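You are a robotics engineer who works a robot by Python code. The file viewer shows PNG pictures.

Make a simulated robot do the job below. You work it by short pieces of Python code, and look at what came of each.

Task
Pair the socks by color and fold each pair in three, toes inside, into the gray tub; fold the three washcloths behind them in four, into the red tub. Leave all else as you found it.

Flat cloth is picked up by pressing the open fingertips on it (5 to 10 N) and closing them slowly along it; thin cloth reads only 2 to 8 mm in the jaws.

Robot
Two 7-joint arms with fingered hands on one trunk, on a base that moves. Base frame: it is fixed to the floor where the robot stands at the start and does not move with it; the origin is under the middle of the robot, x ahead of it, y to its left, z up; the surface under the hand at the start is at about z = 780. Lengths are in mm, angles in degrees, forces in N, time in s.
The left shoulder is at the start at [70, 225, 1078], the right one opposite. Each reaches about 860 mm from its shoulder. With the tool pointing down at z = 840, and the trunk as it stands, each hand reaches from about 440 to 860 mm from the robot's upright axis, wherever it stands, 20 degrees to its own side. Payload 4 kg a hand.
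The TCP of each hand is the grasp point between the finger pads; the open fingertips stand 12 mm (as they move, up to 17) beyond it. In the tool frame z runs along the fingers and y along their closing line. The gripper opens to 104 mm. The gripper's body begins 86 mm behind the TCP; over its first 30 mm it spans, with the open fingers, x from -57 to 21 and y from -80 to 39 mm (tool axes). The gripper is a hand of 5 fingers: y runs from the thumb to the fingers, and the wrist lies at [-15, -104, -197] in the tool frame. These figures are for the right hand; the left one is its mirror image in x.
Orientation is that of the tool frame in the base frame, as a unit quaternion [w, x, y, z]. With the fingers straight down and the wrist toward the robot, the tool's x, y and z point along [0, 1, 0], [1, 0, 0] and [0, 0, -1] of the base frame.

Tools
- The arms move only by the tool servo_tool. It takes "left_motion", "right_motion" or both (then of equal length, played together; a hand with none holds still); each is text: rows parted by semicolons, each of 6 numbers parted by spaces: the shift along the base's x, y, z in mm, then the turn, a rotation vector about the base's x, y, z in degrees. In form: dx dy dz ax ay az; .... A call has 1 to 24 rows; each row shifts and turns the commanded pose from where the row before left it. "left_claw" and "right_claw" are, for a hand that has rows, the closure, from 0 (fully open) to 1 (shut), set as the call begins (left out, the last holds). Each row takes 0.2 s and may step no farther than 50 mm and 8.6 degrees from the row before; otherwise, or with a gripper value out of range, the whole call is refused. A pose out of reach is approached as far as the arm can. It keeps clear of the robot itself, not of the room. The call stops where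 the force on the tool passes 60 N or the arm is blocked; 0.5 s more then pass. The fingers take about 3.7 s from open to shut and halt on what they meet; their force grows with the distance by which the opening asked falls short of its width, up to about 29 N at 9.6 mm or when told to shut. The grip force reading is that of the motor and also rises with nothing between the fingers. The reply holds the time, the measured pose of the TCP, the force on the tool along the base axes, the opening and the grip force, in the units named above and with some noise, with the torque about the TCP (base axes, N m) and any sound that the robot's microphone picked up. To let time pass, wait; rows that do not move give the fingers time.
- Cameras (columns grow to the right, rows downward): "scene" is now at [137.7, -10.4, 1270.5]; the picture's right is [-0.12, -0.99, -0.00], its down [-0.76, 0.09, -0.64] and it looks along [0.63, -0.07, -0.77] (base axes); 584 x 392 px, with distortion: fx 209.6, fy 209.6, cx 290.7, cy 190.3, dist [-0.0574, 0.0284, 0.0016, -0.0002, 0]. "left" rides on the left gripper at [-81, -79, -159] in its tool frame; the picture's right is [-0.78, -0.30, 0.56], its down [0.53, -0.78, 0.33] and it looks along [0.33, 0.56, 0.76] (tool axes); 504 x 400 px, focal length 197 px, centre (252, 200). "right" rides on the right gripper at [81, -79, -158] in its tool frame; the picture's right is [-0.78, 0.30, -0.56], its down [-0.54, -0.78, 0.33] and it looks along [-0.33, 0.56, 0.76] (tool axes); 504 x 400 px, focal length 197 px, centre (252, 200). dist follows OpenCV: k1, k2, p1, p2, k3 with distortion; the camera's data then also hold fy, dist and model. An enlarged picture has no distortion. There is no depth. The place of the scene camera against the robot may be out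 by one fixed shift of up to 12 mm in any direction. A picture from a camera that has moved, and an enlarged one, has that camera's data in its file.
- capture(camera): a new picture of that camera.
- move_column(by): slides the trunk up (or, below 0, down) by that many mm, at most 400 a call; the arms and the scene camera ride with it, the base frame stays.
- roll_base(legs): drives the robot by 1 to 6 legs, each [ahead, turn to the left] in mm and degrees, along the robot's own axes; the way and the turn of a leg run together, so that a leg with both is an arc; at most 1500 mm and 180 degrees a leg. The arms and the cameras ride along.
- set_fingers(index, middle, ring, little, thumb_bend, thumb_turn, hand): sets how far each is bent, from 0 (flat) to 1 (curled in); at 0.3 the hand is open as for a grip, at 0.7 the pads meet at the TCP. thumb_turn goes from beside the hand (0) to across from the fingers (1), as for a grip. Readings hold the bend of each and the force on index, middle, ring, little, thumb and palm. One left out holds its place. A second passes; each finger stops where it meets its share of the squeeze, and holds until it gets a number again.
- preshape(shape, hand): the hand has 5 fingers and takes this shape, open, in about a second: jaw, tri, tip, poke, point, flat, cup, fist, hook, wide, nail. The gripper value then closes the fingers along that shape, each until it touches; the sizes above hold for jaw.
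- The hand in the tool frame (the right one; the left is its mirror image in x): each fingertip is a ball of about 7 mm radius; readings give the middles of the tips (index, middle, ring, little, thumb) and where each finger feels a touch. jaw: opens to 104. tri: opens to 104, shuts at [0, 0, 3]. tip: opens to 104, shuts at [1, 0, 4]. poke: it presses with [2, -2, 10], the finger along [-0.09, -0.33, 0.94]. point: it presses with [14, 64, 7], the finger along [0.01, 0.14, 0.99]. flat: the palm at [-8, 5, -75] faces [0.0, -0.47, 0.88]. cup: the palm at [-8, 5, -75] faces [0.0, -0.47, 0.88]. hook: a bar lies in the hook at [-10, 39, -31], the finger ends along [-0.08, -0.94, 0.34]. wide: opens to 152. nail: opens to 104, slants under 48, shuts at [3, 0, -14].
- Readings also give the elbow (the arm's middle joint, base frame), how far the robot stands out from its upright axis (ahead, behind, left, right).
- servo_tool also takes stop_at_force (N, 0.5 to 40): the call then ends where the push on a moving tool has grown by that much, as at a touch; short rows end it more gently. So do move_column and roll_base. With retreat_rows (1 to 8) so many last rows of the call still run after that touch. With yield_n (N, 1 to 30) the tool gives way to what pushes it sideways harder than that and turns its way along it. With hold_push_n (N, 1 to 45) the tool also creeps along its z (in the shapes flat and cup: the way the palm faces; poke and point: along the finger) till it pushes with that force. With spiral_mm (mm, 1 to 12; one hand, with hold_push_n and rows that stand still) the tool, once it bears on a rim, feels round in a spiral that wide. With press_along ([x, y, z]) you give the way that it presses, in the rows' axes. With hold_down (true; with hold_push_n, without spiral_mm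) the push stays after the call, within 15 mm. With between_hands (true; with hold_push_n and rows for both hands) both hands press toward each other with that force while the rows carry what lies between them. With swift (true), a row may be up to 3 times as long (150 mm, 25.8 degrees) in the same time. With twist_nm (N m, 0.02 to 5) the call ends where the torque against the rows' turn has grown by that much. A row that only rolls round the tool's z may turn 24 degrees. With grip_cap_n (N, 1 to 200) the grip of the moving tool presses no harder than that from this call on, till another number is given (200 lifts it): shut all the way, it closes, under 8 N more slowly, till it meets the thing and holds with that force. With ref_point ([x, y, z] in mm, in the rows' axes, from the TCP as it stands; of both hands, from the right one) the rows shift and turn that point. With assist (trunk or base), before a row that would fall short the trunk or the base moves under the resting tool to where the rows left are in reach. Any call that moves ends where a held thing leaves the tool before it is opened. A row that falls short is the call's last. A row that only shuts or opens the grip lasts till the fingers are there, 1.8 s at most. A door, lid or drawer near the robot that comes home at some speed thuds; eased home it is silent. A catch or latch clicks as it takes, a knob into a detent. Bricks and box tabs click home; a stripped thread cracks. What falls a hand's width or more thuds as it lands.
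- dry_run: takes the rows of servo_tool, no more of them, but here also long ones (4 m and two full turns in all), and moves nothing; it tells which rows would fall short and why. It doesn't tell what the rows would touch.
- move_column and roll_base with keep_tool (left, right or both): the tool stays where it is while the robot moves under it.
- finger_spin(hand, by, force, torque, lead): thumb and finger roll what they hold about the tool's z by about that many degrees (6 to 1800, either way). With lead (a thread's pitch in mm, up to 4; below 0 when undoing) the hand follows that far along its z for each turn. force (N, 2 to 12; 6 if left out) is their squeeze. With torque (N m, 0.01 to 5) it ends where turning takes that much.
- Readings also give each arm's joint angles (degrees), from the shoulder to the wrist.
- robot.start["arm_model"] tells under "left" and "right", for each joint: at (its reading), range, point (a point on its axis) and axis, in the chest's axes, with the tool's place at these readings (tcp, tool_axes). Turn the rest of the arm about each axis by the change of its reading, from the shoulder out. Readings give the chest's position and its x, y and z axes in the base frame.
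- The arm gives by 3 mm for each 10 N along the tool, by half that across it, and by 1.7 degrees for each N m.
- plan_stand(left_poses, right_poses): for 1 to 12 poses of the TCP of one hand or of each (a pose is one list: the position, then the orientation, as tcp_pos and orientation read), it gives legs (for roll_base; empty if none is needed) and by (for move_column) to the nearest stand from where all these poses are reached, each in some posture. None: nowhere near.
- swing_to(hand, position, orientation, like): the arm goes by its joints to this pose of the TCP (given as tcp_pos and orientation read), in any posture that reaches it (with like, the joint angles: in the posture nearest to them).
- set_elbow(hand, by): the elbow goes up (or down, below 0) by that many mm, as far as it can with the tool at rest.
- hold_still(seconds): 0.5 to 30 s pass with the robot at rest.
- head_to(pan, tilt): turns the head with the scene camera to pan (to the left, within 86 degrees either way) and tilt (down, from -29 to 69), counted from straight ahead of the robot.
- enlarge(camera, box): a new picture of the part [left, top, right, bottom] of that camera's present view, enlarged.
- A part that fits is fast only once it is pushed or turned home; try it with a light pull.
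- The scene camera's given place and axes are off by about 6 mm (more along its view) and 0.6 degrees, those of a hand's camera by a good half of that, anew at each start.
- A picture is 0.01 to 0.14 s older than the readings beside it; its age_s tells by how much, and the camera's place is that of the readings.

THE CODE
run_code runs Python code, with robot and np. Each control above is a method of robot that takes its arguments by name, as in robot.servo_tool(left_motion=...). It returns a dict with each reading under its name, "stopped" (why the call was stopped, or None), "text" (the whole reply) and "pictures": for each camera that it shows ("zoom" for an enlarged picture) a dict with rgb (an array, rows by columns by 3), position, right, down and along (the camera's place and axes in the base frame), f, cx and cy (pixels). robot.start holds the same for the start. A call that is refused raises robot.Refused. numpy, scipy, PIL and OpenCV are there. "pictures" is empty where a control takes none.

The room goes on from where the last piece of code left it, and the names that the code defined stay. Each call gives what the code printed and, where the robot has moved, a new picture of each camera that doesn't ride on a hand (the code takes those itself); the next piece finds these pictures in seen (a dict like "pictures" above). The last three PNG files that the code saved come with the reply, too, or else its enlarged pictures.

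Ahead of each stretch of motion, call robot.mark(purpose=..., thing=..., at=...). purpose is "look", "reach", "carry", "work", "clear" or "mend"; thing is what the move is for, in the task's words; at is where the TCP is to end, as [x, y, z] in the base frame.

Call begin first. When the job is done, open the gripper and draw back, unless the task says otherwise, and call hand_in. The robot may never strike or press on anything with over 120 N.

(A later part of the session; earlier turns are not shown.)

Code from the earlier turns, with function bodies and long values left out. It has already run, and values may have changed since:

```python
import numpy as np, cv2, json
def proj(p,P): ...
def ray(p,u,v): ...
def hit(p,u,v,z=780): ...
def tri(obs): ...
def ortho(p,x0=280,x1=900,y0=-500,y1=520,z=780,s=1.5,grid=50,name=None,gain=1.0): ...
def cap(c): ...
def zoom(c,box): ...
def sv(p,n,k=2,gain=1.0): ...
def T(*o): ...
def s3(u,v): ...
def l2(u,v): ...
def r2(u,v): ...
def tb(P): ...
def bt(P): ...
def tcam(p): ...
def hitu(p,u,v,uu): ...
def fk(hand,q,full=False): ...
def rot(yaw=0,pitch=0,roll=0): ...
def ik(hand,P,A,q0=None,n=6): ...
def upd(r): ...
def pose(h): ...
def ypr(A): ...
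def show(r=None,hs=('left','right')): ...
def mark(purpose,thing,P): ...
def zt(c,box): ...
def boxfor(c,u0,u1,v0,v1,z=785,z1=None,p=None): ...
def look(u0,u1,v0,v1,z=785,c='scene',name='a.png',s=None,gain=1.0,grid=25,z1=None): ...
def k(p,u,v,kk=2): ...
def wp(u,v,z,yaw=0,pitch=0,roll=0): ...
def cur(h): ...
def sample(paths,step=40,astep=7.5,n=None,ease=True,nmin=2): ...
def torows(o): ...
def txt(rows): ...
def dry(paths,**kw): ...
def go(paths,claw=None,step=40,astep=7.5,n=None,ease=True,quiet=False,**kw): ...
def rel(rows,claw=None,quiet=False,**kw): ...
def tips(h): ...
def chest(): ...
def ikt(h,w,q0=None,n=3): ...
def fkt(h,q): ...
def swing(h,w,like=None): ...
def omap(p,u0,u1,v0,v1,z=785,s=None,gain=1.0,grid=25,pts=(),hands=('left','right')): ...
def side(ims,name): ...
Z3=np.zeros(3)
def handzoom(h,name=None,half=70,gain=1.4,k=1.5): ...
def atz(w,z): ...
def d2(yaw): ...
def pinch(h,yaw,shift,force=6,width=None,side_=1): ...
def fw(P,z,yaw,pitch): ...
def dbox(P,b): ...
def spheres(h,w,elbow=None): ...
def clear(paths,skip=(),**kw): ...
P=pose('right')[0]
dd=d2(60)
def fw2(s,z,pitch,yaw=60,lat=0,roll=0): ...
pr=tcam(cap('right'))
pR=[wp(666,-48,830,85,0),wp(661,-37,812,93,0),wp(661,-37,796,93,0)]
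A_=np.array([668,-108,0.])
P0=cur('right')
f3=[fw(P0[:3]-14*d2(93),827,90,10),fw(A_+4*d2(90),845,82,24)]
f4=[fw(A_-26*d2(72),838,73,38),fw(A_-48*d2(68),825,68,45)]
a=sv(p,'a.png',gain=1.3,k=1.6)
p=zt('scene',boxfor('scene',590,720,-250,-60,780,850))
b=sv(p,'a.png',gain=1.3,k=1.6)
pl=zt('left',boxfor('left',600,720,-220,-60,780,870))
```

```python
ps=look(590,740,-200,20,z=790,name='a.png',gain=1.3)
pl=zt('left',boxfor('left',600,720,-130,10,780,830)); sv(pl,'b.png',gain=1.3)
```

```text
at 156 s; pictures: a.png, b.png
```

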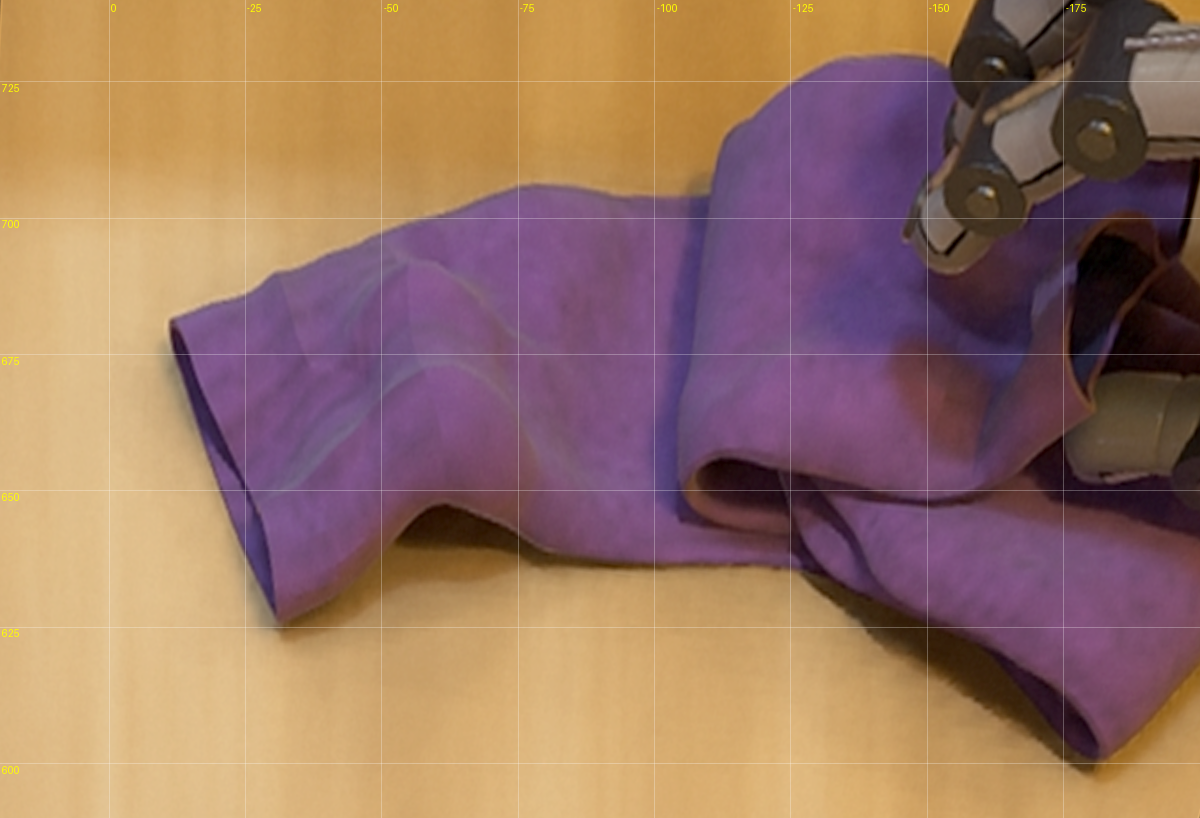

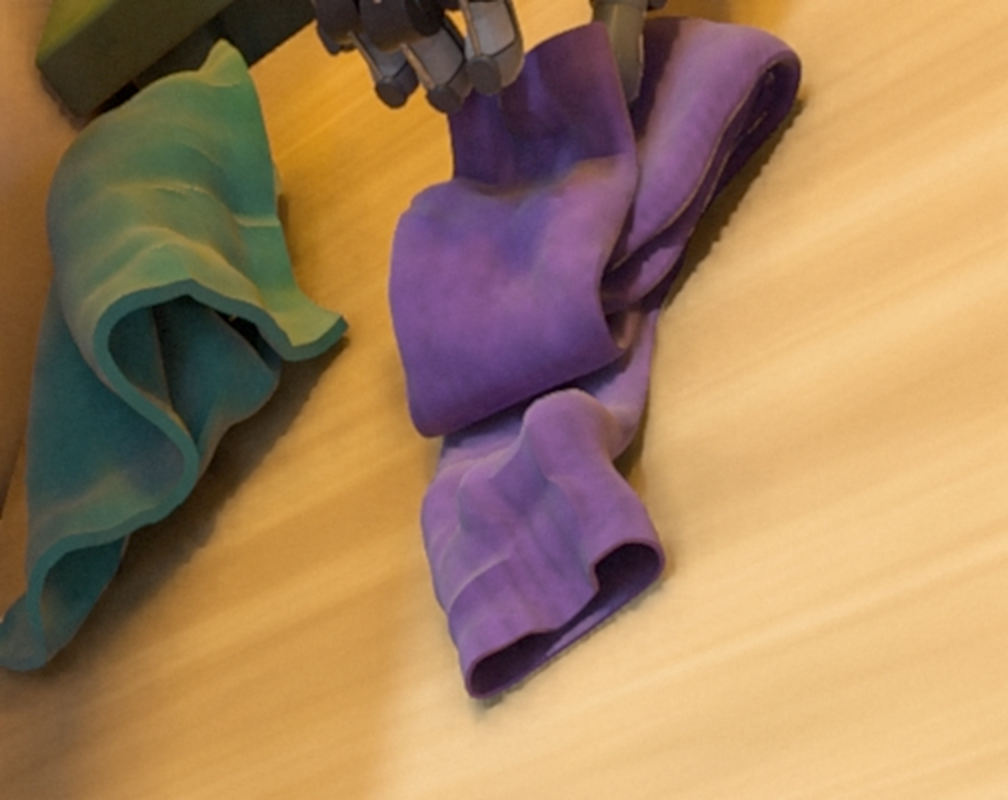

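```python
P=pose('right')[0]
g=np.array([655,-18,0.])-20*d2(104)+5*d2(194)
pR=[wp(*(P-22*d2(68))[:2],842,68,36),wp(*(P-14*d2(68))[:2],868,74,22),wp(655,-80,852,94,5),wp(g[0],g[1],818,104,0)]
clear({'right':pR+[wp(g[0],g[1],794,104,0)]}); r=dry({'right':pR+[wp(g[0],g[1],794,104,0)]})
```

```text
right {'shelf': (20, 7), 'gray': (46, 7), 'table': (34, 10)}
10 rows: every row is in reach
right fingertips at the last pose, as now bent (base frame): [[616.0, -187.0, 790.0], [633.0, -187.0, 790.0], [650.0, -187.0, 794.0], [665.0, -186.0, 806.0], [620.0, -238.0, 791.0]]
at 156 s; pictures: scene
```

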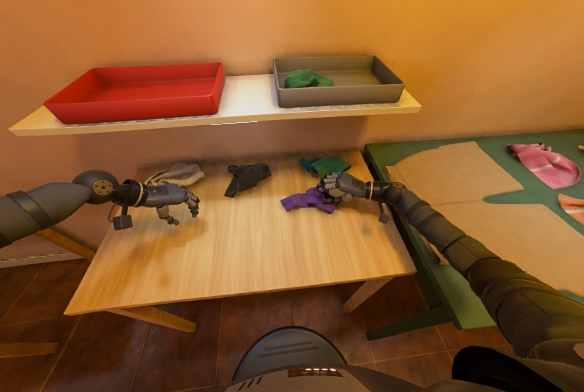

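```python
pR[2]=wp(655,-85,846,92,8)
mark('mend','purple socks',[g[0],g[1],794])
go({'right':pR},claw={'right':0.76},step=22)
pr=zt('right',[170,130,350,330]); ps=look(600,720,-110,10,name=None)
side([omap(pr,600,720,-110,10,786,gain=1.3,hands=['right']),omap(ps,600,720,-110,10,786,gain=1.3,hands=['right'])],'a.png')
pl=zt('left',boxfor('left',600,720,-220,-10,780,850)); sv(pl,'b.png',gain=1.3)
```

```text
t 158.7 stopped None
  right [655.1 -38.2 817.9] [104.3  -0.    0. ] F [-1.4  0.3 -1.5] w 25.6 gf 0.1 ff [0.0, 0.1, 0.1, 0.0, 0.0, 0.0] q [61, 18, -70, 56, 98, -72, -78]
at 159 s; pictures: scene, a.png, b.png
```

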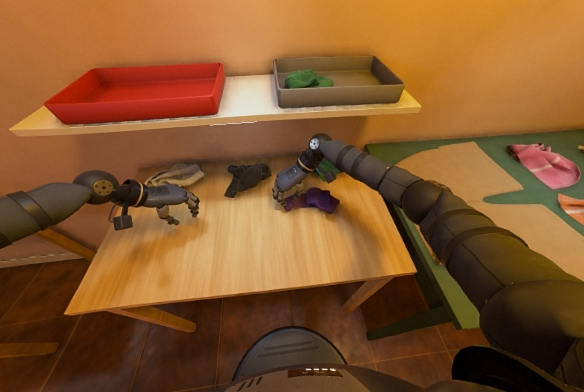

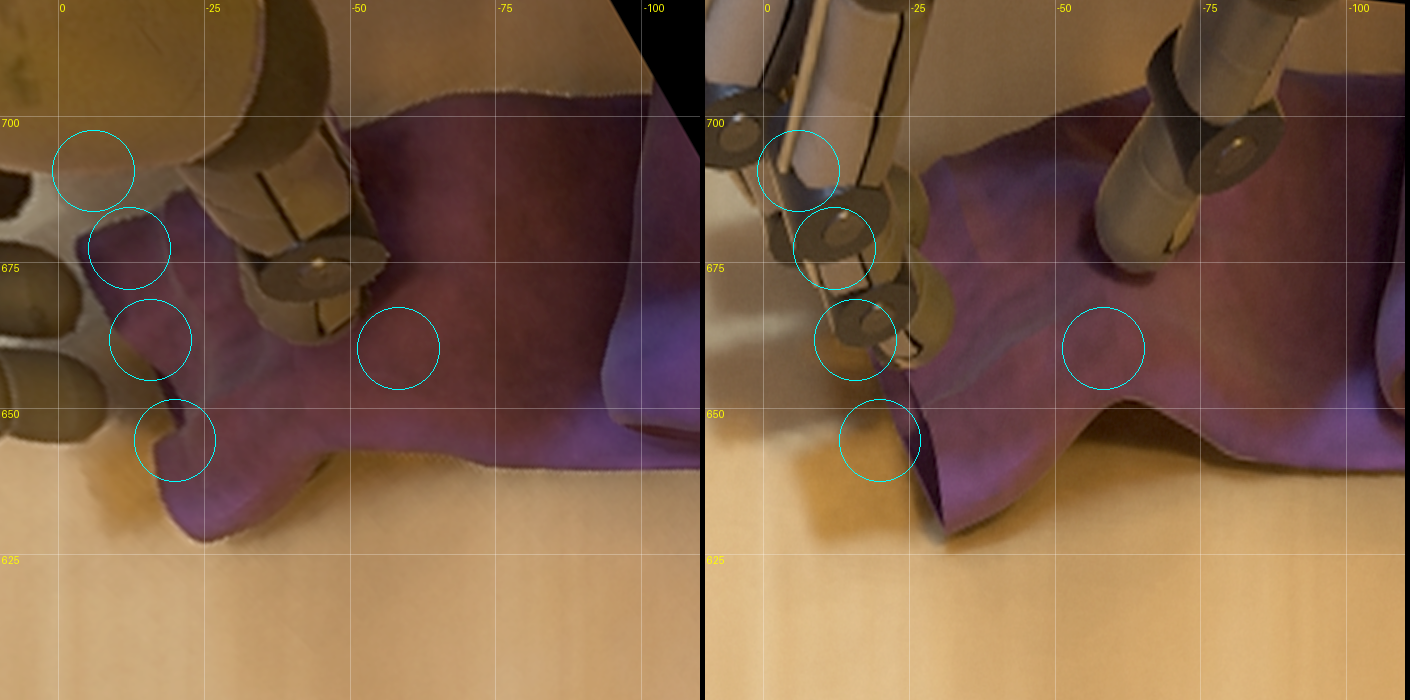

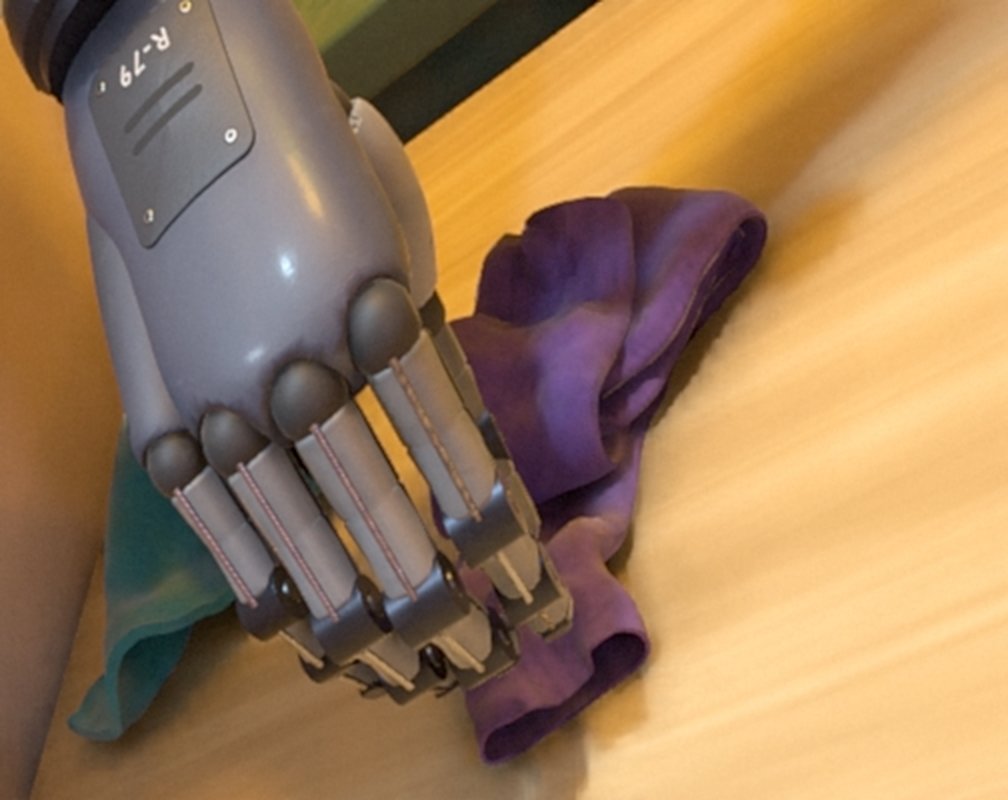

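```python
go({'right':[wp(655.5,-39,794.5,104,0)]},step=9)
pinch('right',104,-12,force=6)
A_=np.array([668,-103,0.]); P0=cur('right')
f3=[fw(P0[:3]-14*d2(100),828,98,10),fw(A_+2*d2(90),847,86,25),fw(A_-28*d2(74),842,74,38),fw(A_-54*d2(70),828,70,45)]
clear({'right':f3})
mark('mend','purple socks',f3[-1][:3])
go({'right':f3},step=16,astep=6)
p=zt('scene',boxfor('scene',590,720,-250,-60,780,850)); a=sv(p,'a.png',gain=1.3)
pl=zt('left',boxfor('left',600,720,-220,-60,780,870)); sv(pl,'b.png',gain=1.3)
handzoom('right','c.png',half=100,k=2)
```

```text
t 159.8 stopped None
  right [655.  -39.4 794.6] [103.7   0.2   0.3] F [ 0.1 -1.1  1.3] w 25.6 gf 0.1 ff [0.0, 0.1, 0.0, 0.0, 0.0, 0.0] q [60, 17, -71, 52, 99, -70, -80]
t 162.8 stopped None
  right [658.1 -49.7 793.3] [103.7   0.3   0.2] F [-0.8  1.3  7.1] w 0.0 gf 29.2 ff [0.0, 0.0, 0.1, 0.0, 0.0, 0.0] q [60, 18, -70, 51, 100, -71, -82]
[[6.7, 3.8, 4.4], [-11.0, 1.2, 4.2], [-27.8, 0.1, 0.5], [-43.3, 1.0, -12.3], [-0.3, -6.3, 2.7]]
right {'shelf': (54, 2), 'table': (33, 0)}
t 165.7 stopped None
  right [ 648.8 -155.9  824.5] [69.9 44.7 -0.1] F [ 0.8 -1.  -1.3] w 0.0 gf 29.0 ff [0.0, 0.0, 0.0, 0.1, 0.0, 0.1] q [28, 36, -35, 65, 134, -59, -101]
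at 166 s; pictures: scene, a.png, b.png, c.png
```

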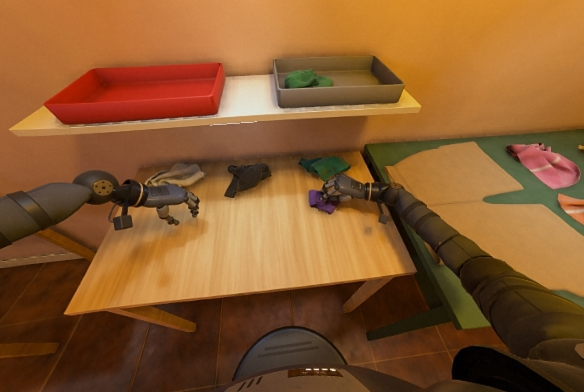

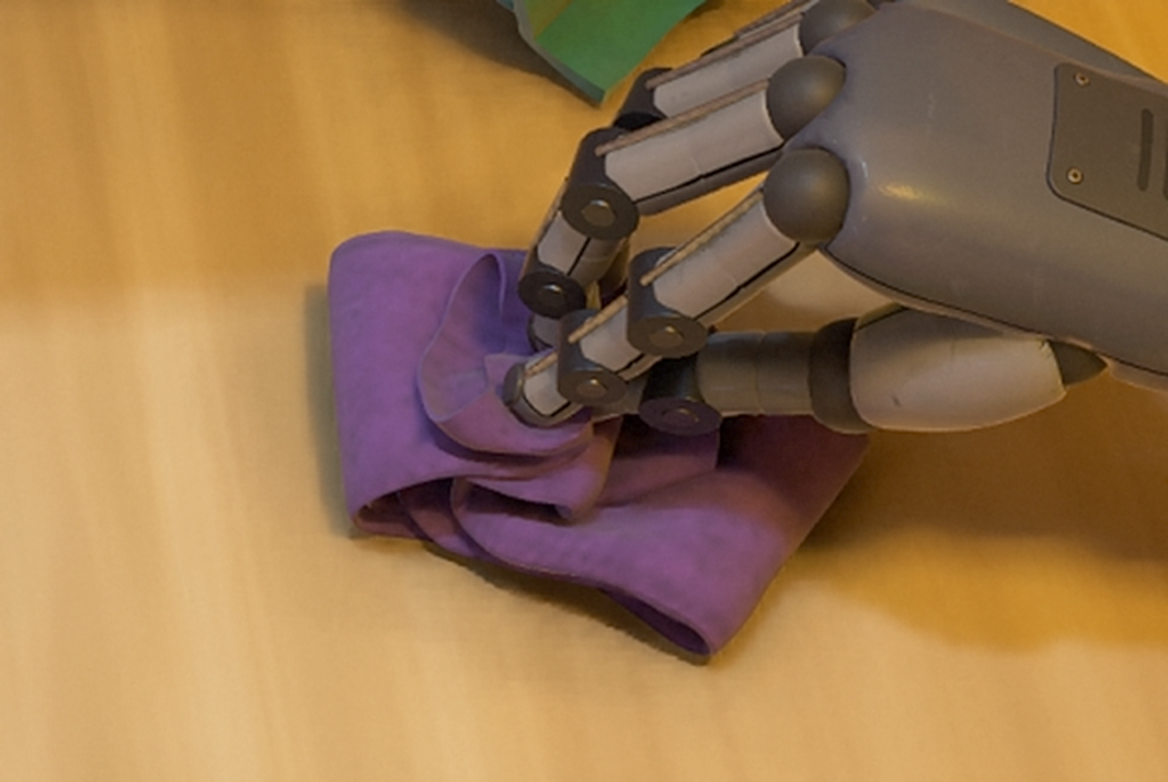

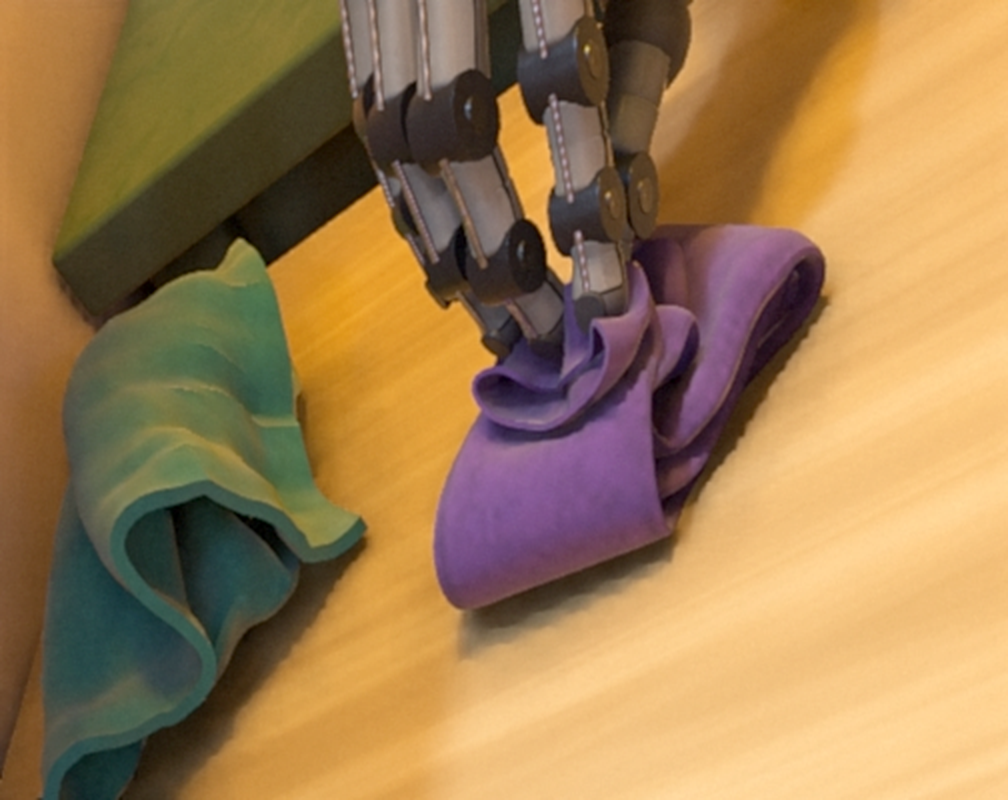

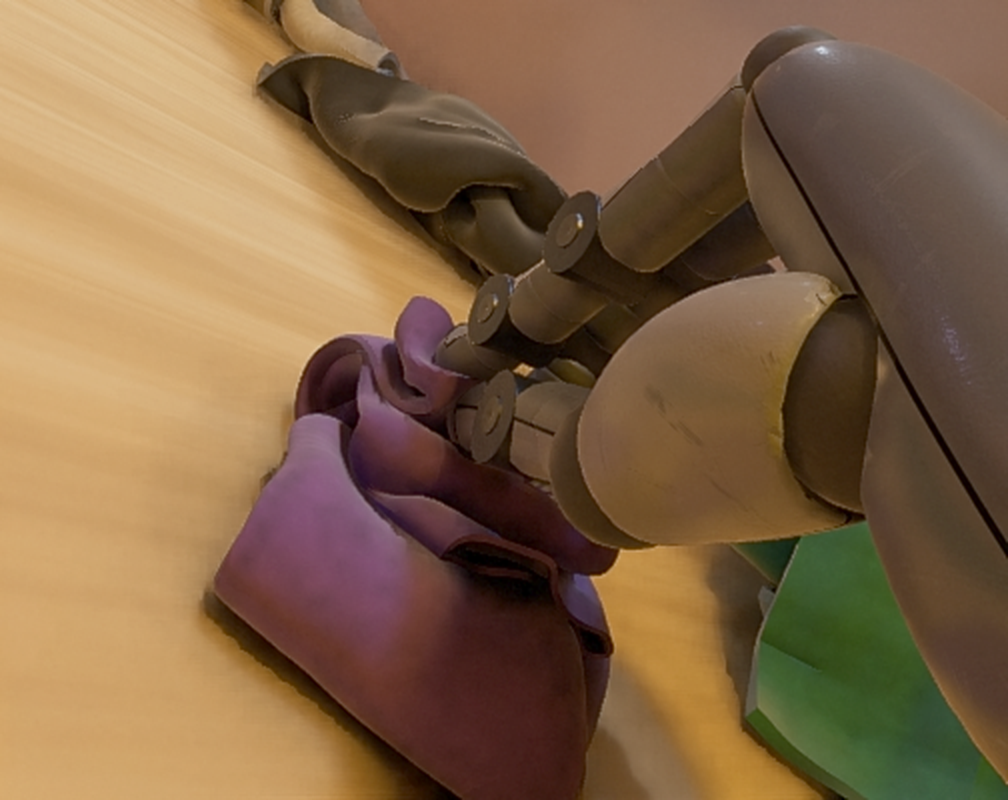

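```python
r=rel({'right':[-d2(70)*3+[0,0,-3]]*2})
r=rel({'right':[-d2(70)*1+[0,0,1]]*2+[[0,0,3]]*2},claw={'right':0.75})
p=zt('scene',boxfor('scene',590,720,-250,-60,780,850)); a=sv(p,'a.png',gain=1.3)
pl=zt('left',boxfor('left',600,720,-220,-60,780,870)); sv(pl,'b.png',gain=1.3)
```

```text
t 166.5 stopped None
  right [ 647.4 -160.7  818.7] [70.  44.7 -0.2] F [ 0.   2.2 -0.7] w 0.0 gf 28.8 ff [0.1, 0.1, 0.0, 0.1, 0.0, 0.1] q [28, 36, -35, 63, 134, -60, -102]
t 167.8 stopped None
  right [ 646.7 -162.5  826.1] [70.  44.6 -0.1] F [ 1.2  0.9 -1. ] w 26.9 gf 0.0 ff [0.0, 0.0, 0.1, 0.0, 0.0, 0.0] q [27, 37, -34, 65, 134, -59, -101]
at 168 s; pictures: scene, a.png, b.png
```

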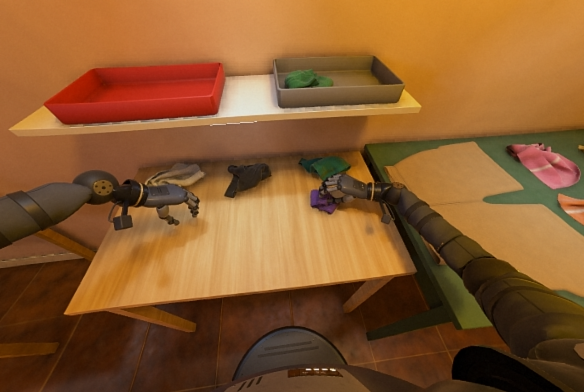

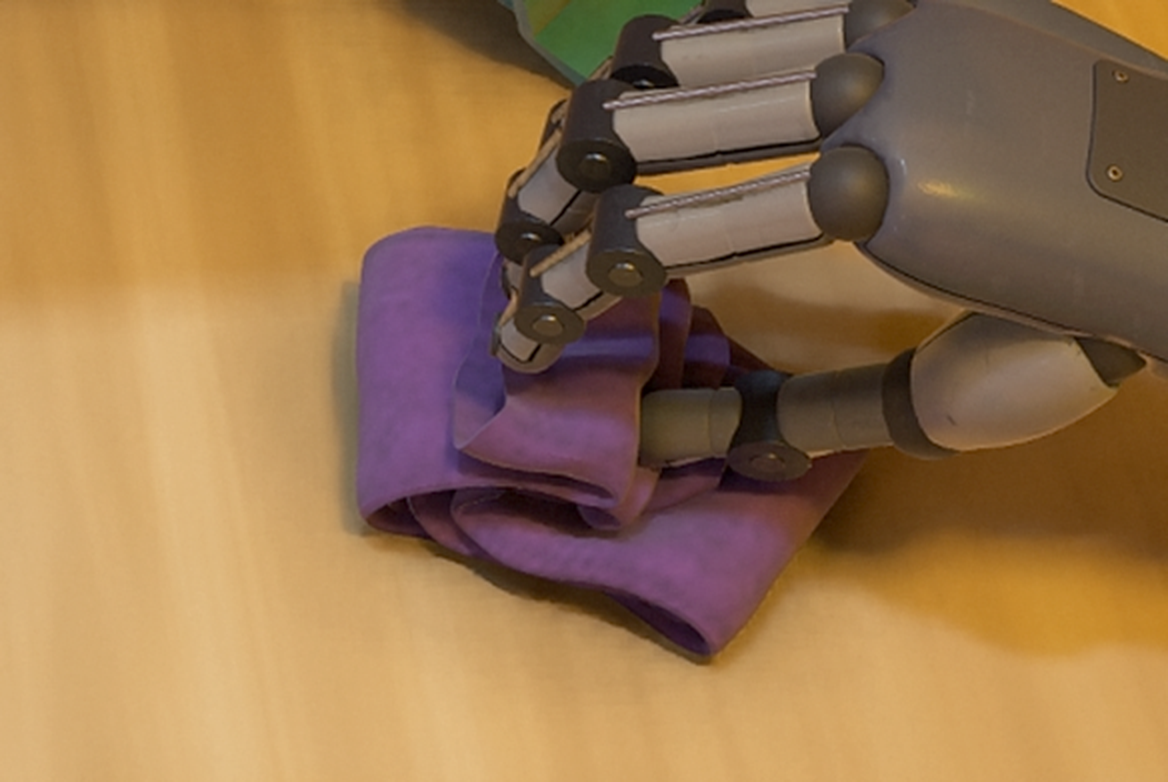

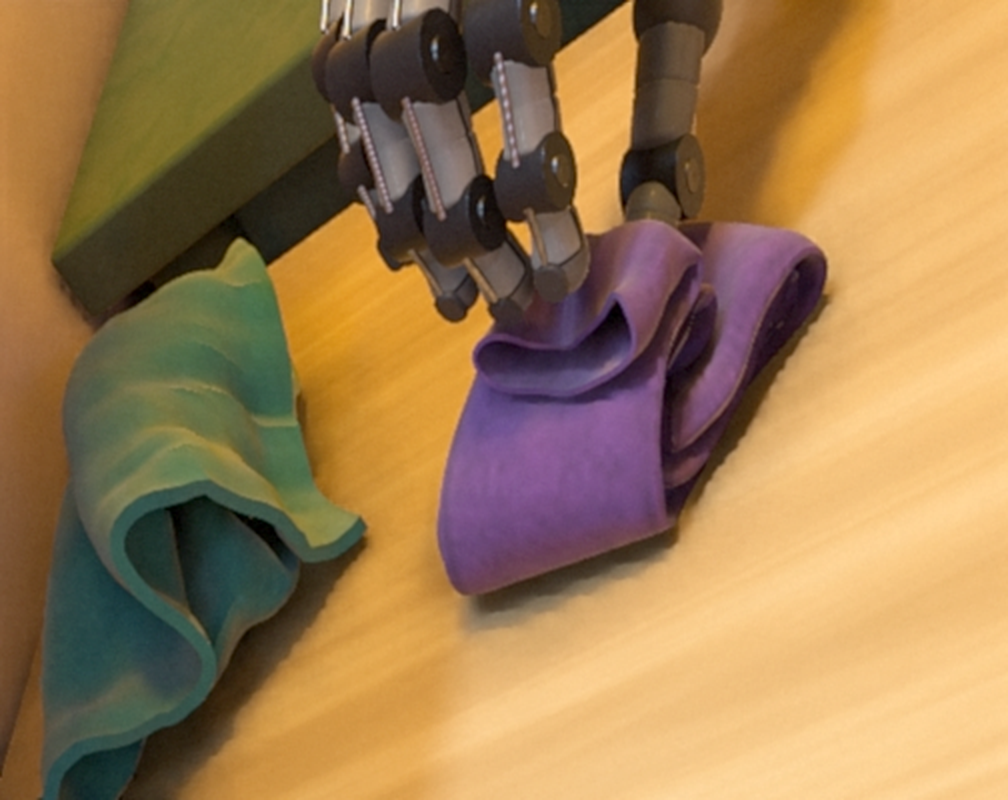

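```python
P=pose('right')[0]; dd=d2(72)
def fw2(s,z,pitch,yaw=72,lat=0): 
    Q=P+s*dd+lat*d2(yaw+90); return wp(Q[0],Q[1],z,yaw,pitch)
pR=[fw2(10,830,32,lat=-2),fw2(20,824,14,lat=-4),fw2(19,816,5,lat=-5),fw2(-20,815,5,lat=-3),fw2(-62,813,5),fw2(-72,836,5)]
mark('work','purple socks',pR[-2][:3])
go({'right':pR[:3]},claw={'right':0.45},step=10,astep=6)
p=zt('scene',boxfor('scene',590,720,-250,-60,780,850)); a=sv(p,'a.png',gain=1.3)
pl=zt('left',boxfor('left',600,720,-220,-60,780,870)); sv(pl,'b.png',gain=1.3)
```

```text
t 169.8 stopped None
  right [ 657.5 -145.8  816. ] [71.8  5.2  0.3] F [-1.1  1.4  0.3] w 55.7 gf 0.2 ff [0.1, 0.0, 0.1, 0.1, 0.0, 0.0] q [52, 40, -65, 76, 96, -52, -54]
at 170 s; pictures: scene, a.png, b.png
```

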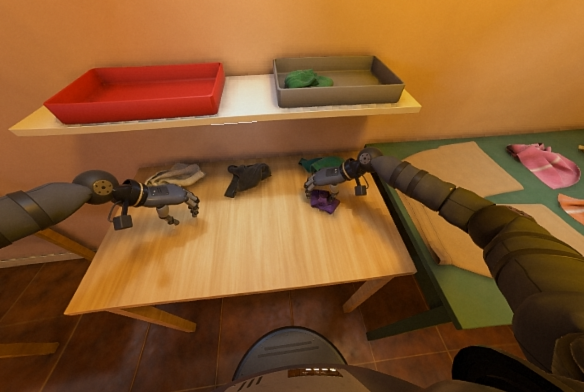

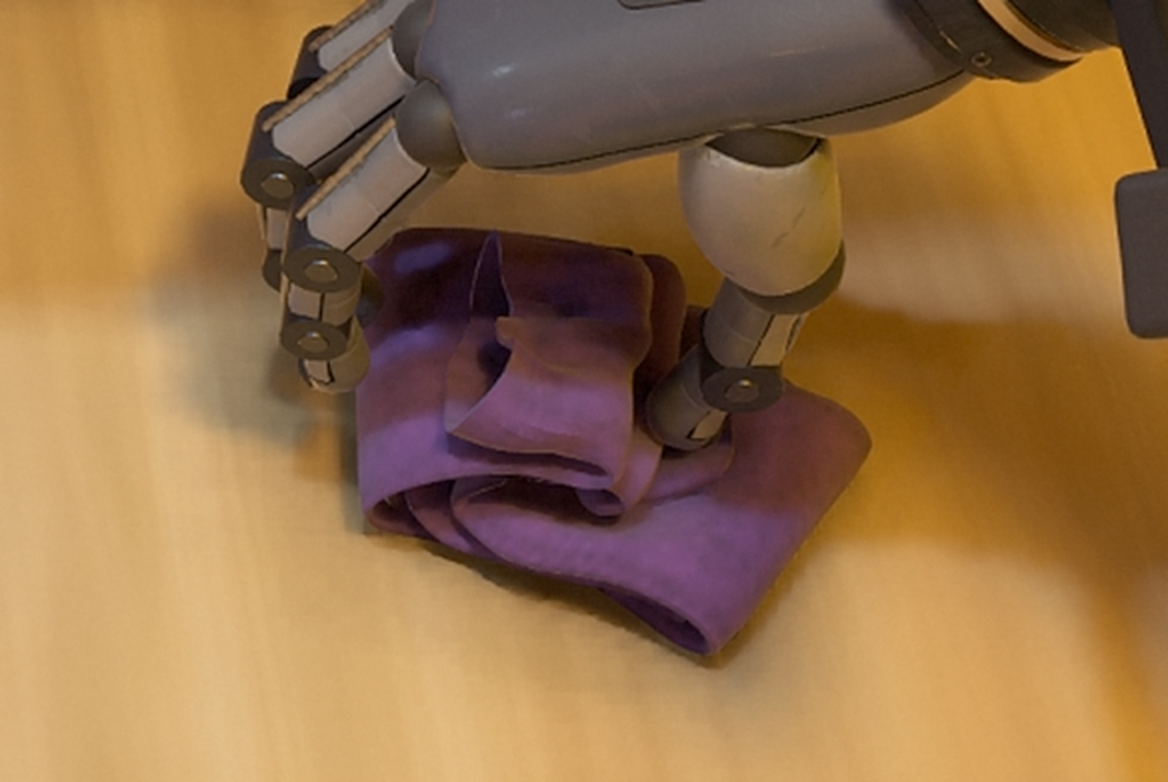

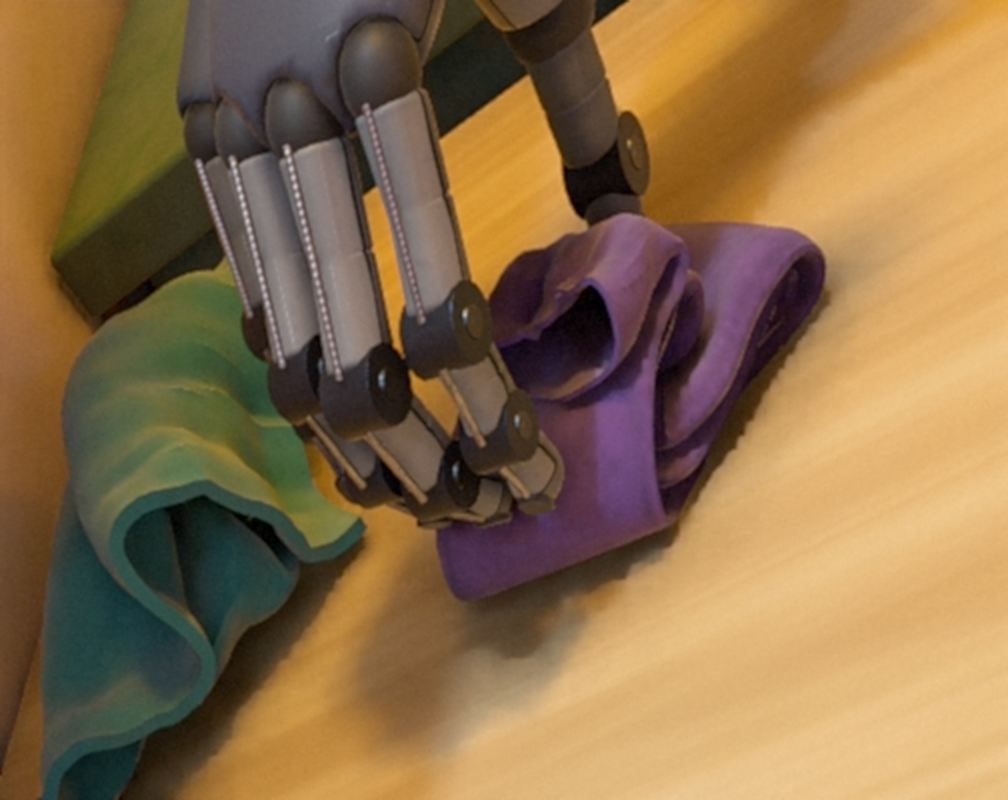

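```python
pR=[fw2(-15,815,5,lat=-4),fw2(-72,813,5),fw2(-82,838,5)]
go({'right':pR},step=14)
ps=look(580,740,-260,-70,z=795,name='a.png',gain=1.3)
pl=zt('left',boxfor('left',600,720,-220,-60,780,870)); sv(pl,'b.png',gain=1.3)
handzoom('right','c.png',half=150,k=2)
```

```text
t 172.3 stopped None
  right [ 620.9 -241.   838.8] [72.3  5.2 -0.4] F [-0.5 -1.  -1.2] w 55.7 gf 0.0 ff [0.0, 0.1, 0.0, 0.1, 0.0, 0.0] q [48, 55, -60, 83, 104, -56, -62]
at 173 s; pictures: scene, a.png, b.png, c.png
```

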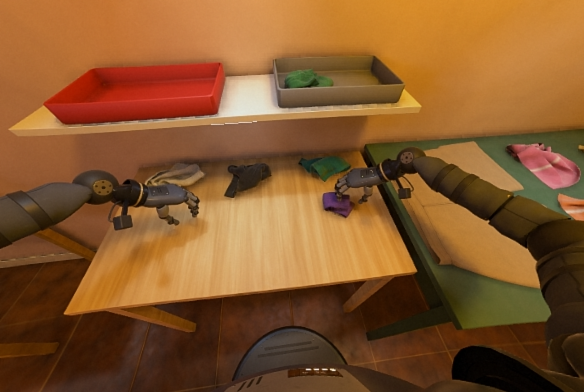

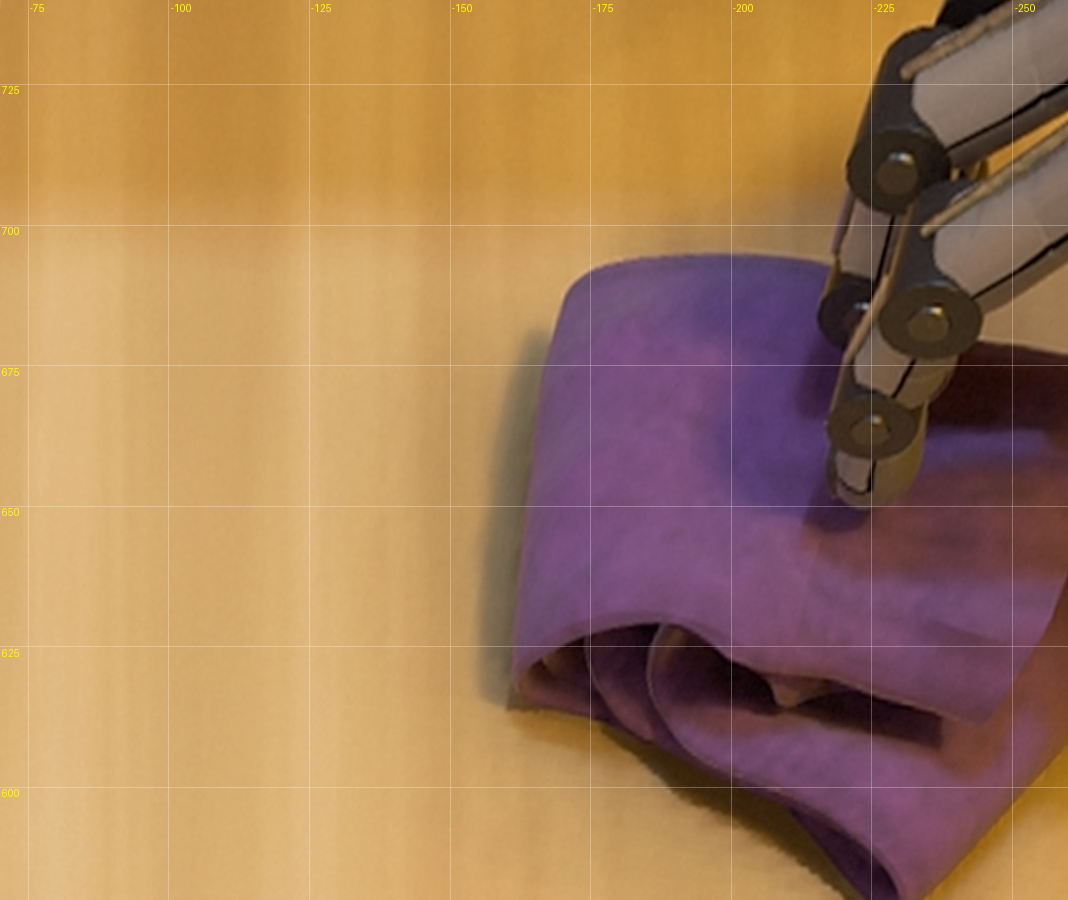

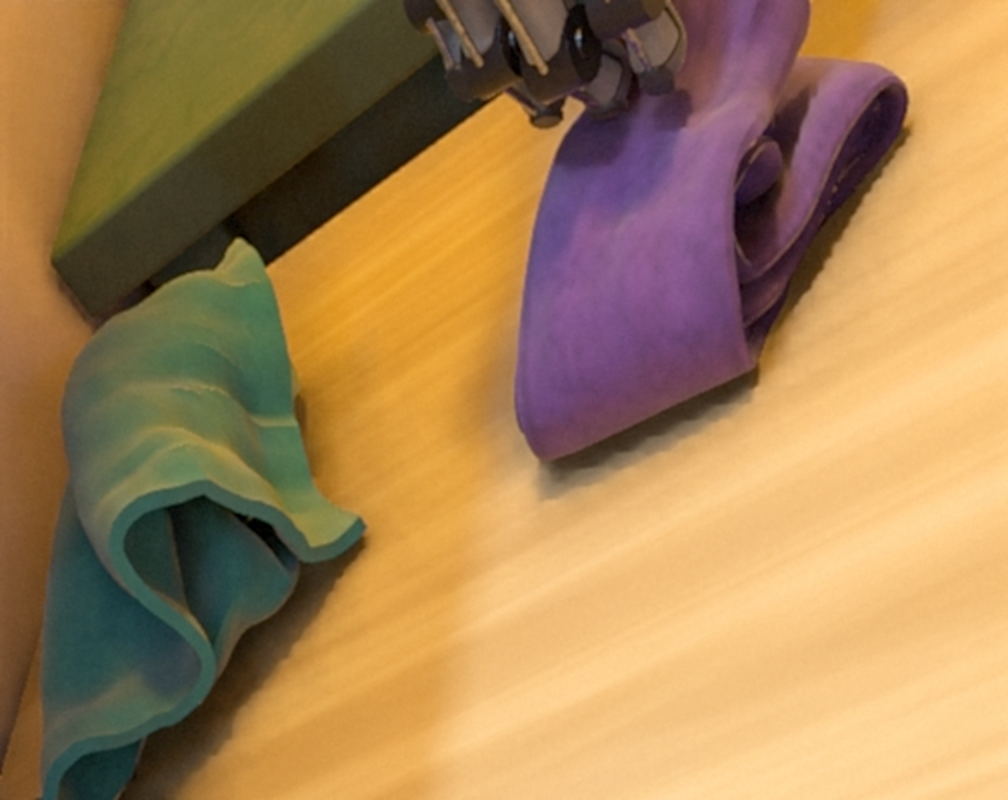

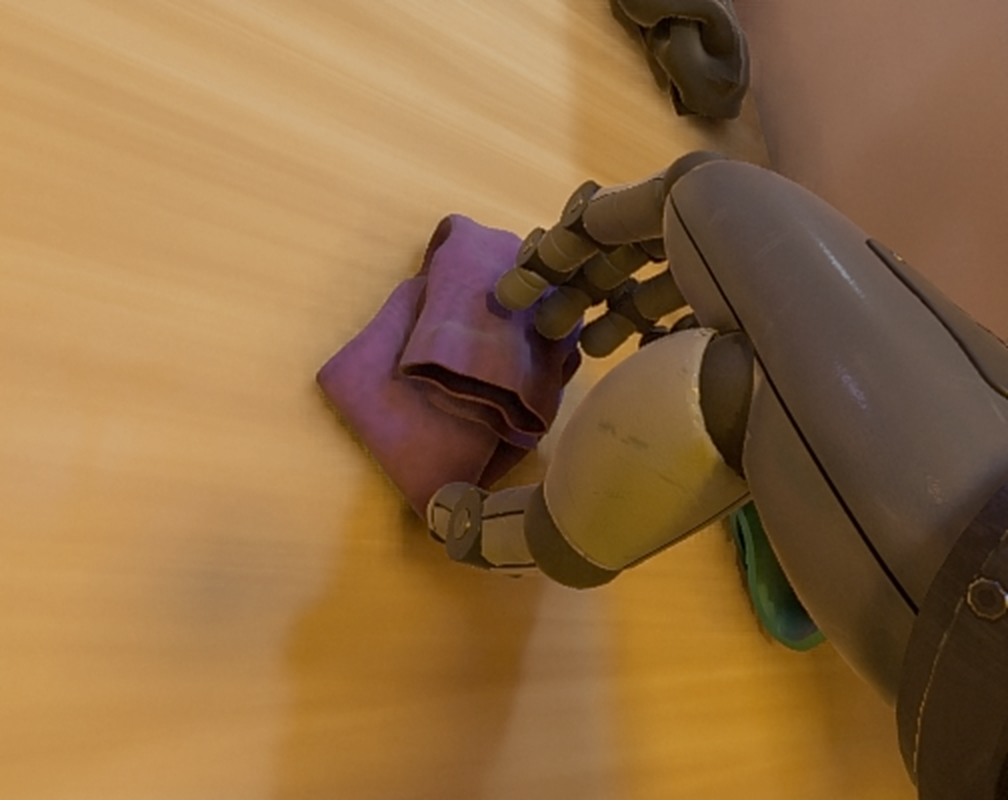

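```python
ps=look(560,720,-310,-140,z=792,name='a.png',gain=1.4)
sv(ps,'b.png',gain=1.5)
pr=tcam(cap('right')); side([omap(pr,560,720,-310,-140,792,gain=1.4,hands=['right'])],'c.png')
```

```text
at 173 s; pictures: a.png, b.png, c.png
```

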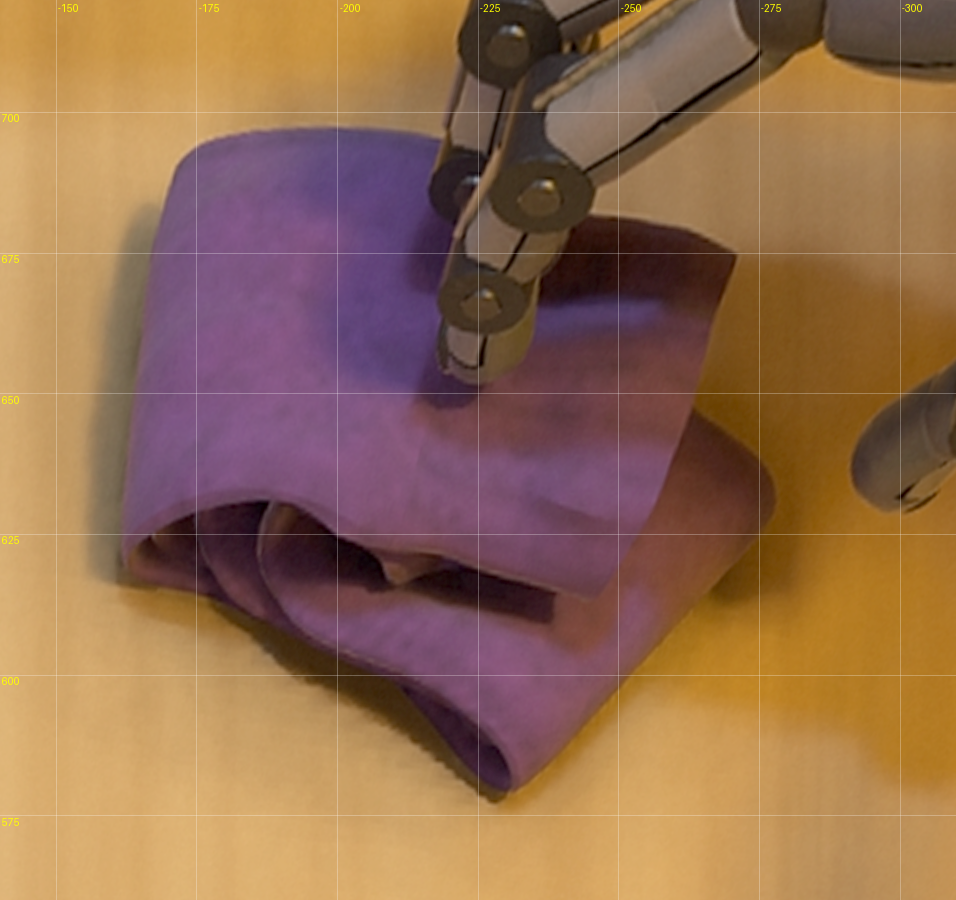

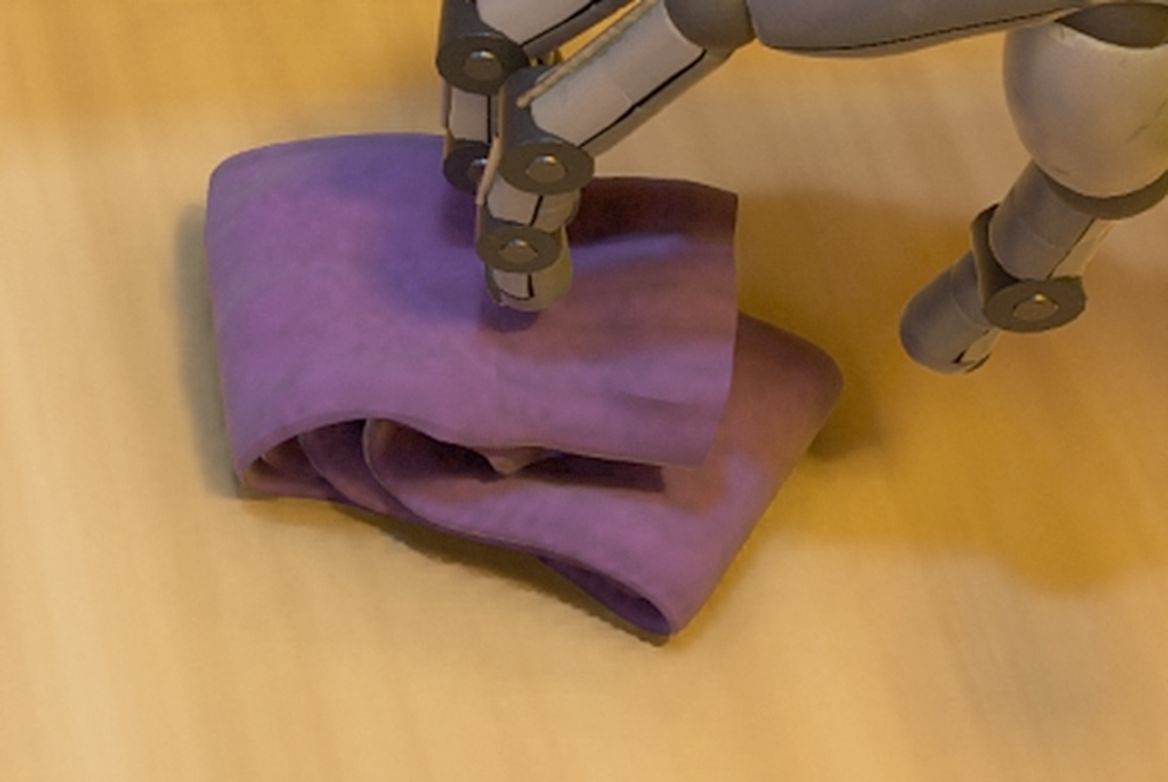

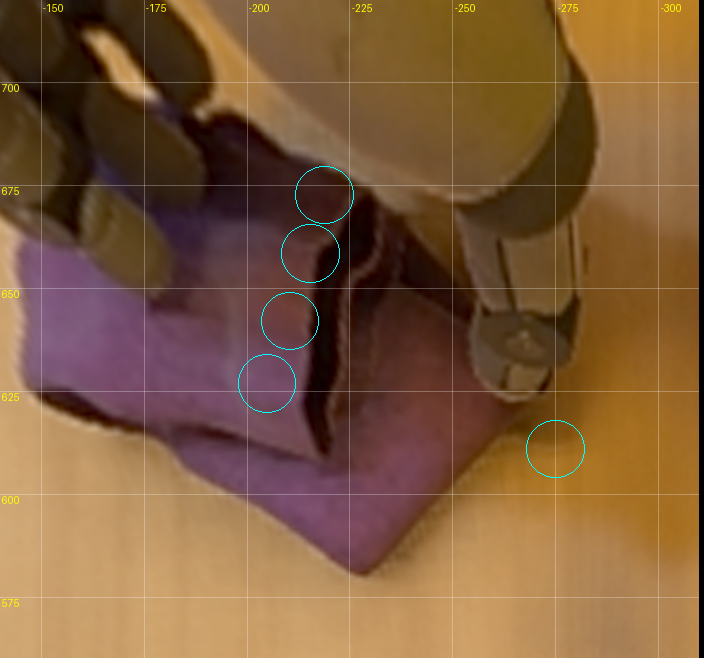

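```python
pR=[wp(630,-222,856,35,3),wp(641,-199,845,-20,0.8),wp(641,-199,815,-21,0.8)]
clear({'right':pR}); r=dry({'right':pR+[wp(641,-199,793,-21,0.8)]})
mark('reach','purple socks',[641,-199,793])
go({'right':pR},claw={'right':0.02},step=25)
pr=zt('right',[150,110,370,350]); side([omap(pr,560,740,-300,-120,790,gain=1.3,hands=['right'])],'a.png')
```

```text
right {'table': (55, 16)}
16 rows: every row is in reach
right fingertips at the last pose, as now bent (base frame): [[598.0, -379.0, 789.0], [587.0, -392.0, 789.0], [577.0, -406.0, 793.0], [570.0, -419.0, 805.0], [536.0, -341.0, 790.0]]
t 176.9 stopped None
  right [ 640.7 -198.5  814.7] [-21.    0.6  -0.1] F [1.3 0.4 1.4] w 103.4 gf 0.1 ff [0.0, 0.1, 0.0, 0.1, 0.0, 0.0] q [42, 40, -62, 102, 18, -81, 76]
at 177 s; pictures: scene, a.png
```

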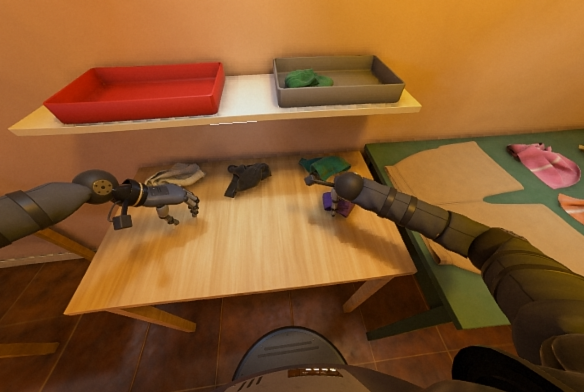

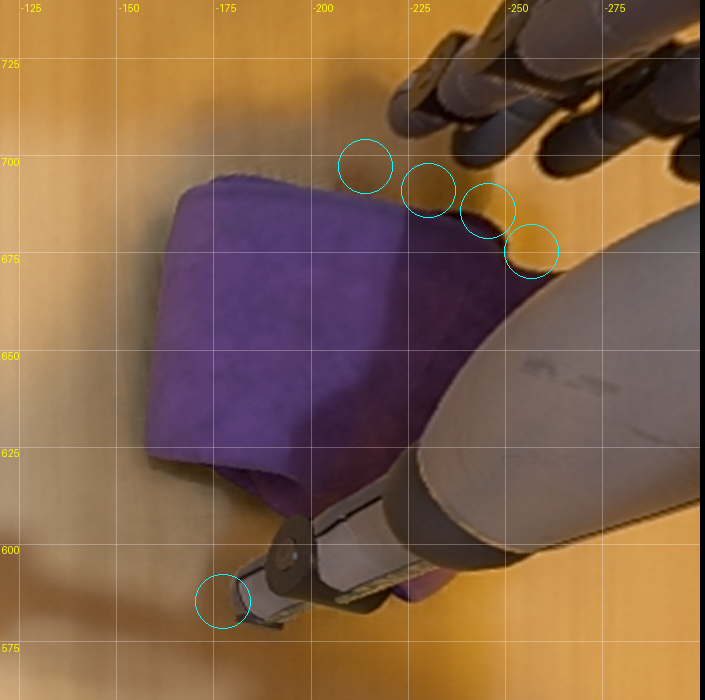

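```python
go({'right':[wp(643,-198,792.2,-21,0.8)]},step=10)
r=rel({'right':[Z3]*14},claw={'right':0.8})
r=rel({'right':[Z3]*3},claw={'right':1},grip_cap_n=4)
handzoom('right','c.png',half=120,k=2)
mark('carry','purple socks',[812,-245,1150])
pR=[wp(638,-198,830,-21,1),wp(612,-200,900,-18,3)]
go({'right':pR},step=25)
handzoom('right','b.png',half=120,k=2)
pl=zt('left',boxfor('left',550,680,-260,-140,860,990)); sv(pl,'a.png',gain=1.3)
pR=[wp(590,-210,1080,-10,5),wp(610,-225,1215,-4,10),wp(700,-238,1243,0,10),wp(803,-244,1222,2,4),wp(812,-245,1172,2,1)]
clear({'right':pR}); r=dry({'right':pR+[wp(812,-245,1145,2,1)]})
```

```text
t 178.1 stopped None
  right [ 643.2 -198.   792.5] [-21.    0.5  -0.1] F [-0.7 -1.2 -0.5] w 103.4 gf 0.0 ff [0.1, 0.0, 0.0, 0.1, 0.0, 0.0] q [40, 39, -62, 99, 16, -78, 77]
t 182.6 stopped None
  right [ 643.4 -198.   793. ] [-21.    0.6  -0.1] F [-0.  -1.5  1.9] w 5.1 gf 0.6 ff [0.1, 0.0, 0.0, 0.0, 0.1, 0.0] q [40, 39, -62, 99, 16, -78, 77]
t 183.4 stopped None
  right [ 643.4 -197.9  793.1] [-21.    0.6  -0.1] F [-0.4 -1.2  1.5] w 4.5 gf 4.2 ff [0.1, 0.1, 0.0, 0.1, 0.1, 0.0] q [40, 39, -62, 99, 16, -78, 77]
t 185.2 stopped None
  right [ 611.6 -200.7  899.8] [-18.4   3.2   0.1] F [-1.1  1.7 -1.7] w 4.2 gf 3.7 ff [0.0, 0.0, 0.1, 0.1, 0.0, 0.0] q [45, 46, -58, 117, 23, -90, 76]
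right {'shelf': (41, 5), 'gray': (5, 16), 'wall': (58, 16)}
16 rows: every row is in reach
right fingertips at the last pose, as now bent (base frame): [[727.0, -449.0, 1141.0], [723.0, -466.0, 1141.0], [713.0, -480.0, 1144.0], [711.0, -495.0, 1157.0], [703.0, -449.0, 1141.0]]
at 185 s; pictures: scene, c.png, b.png, a.png
```

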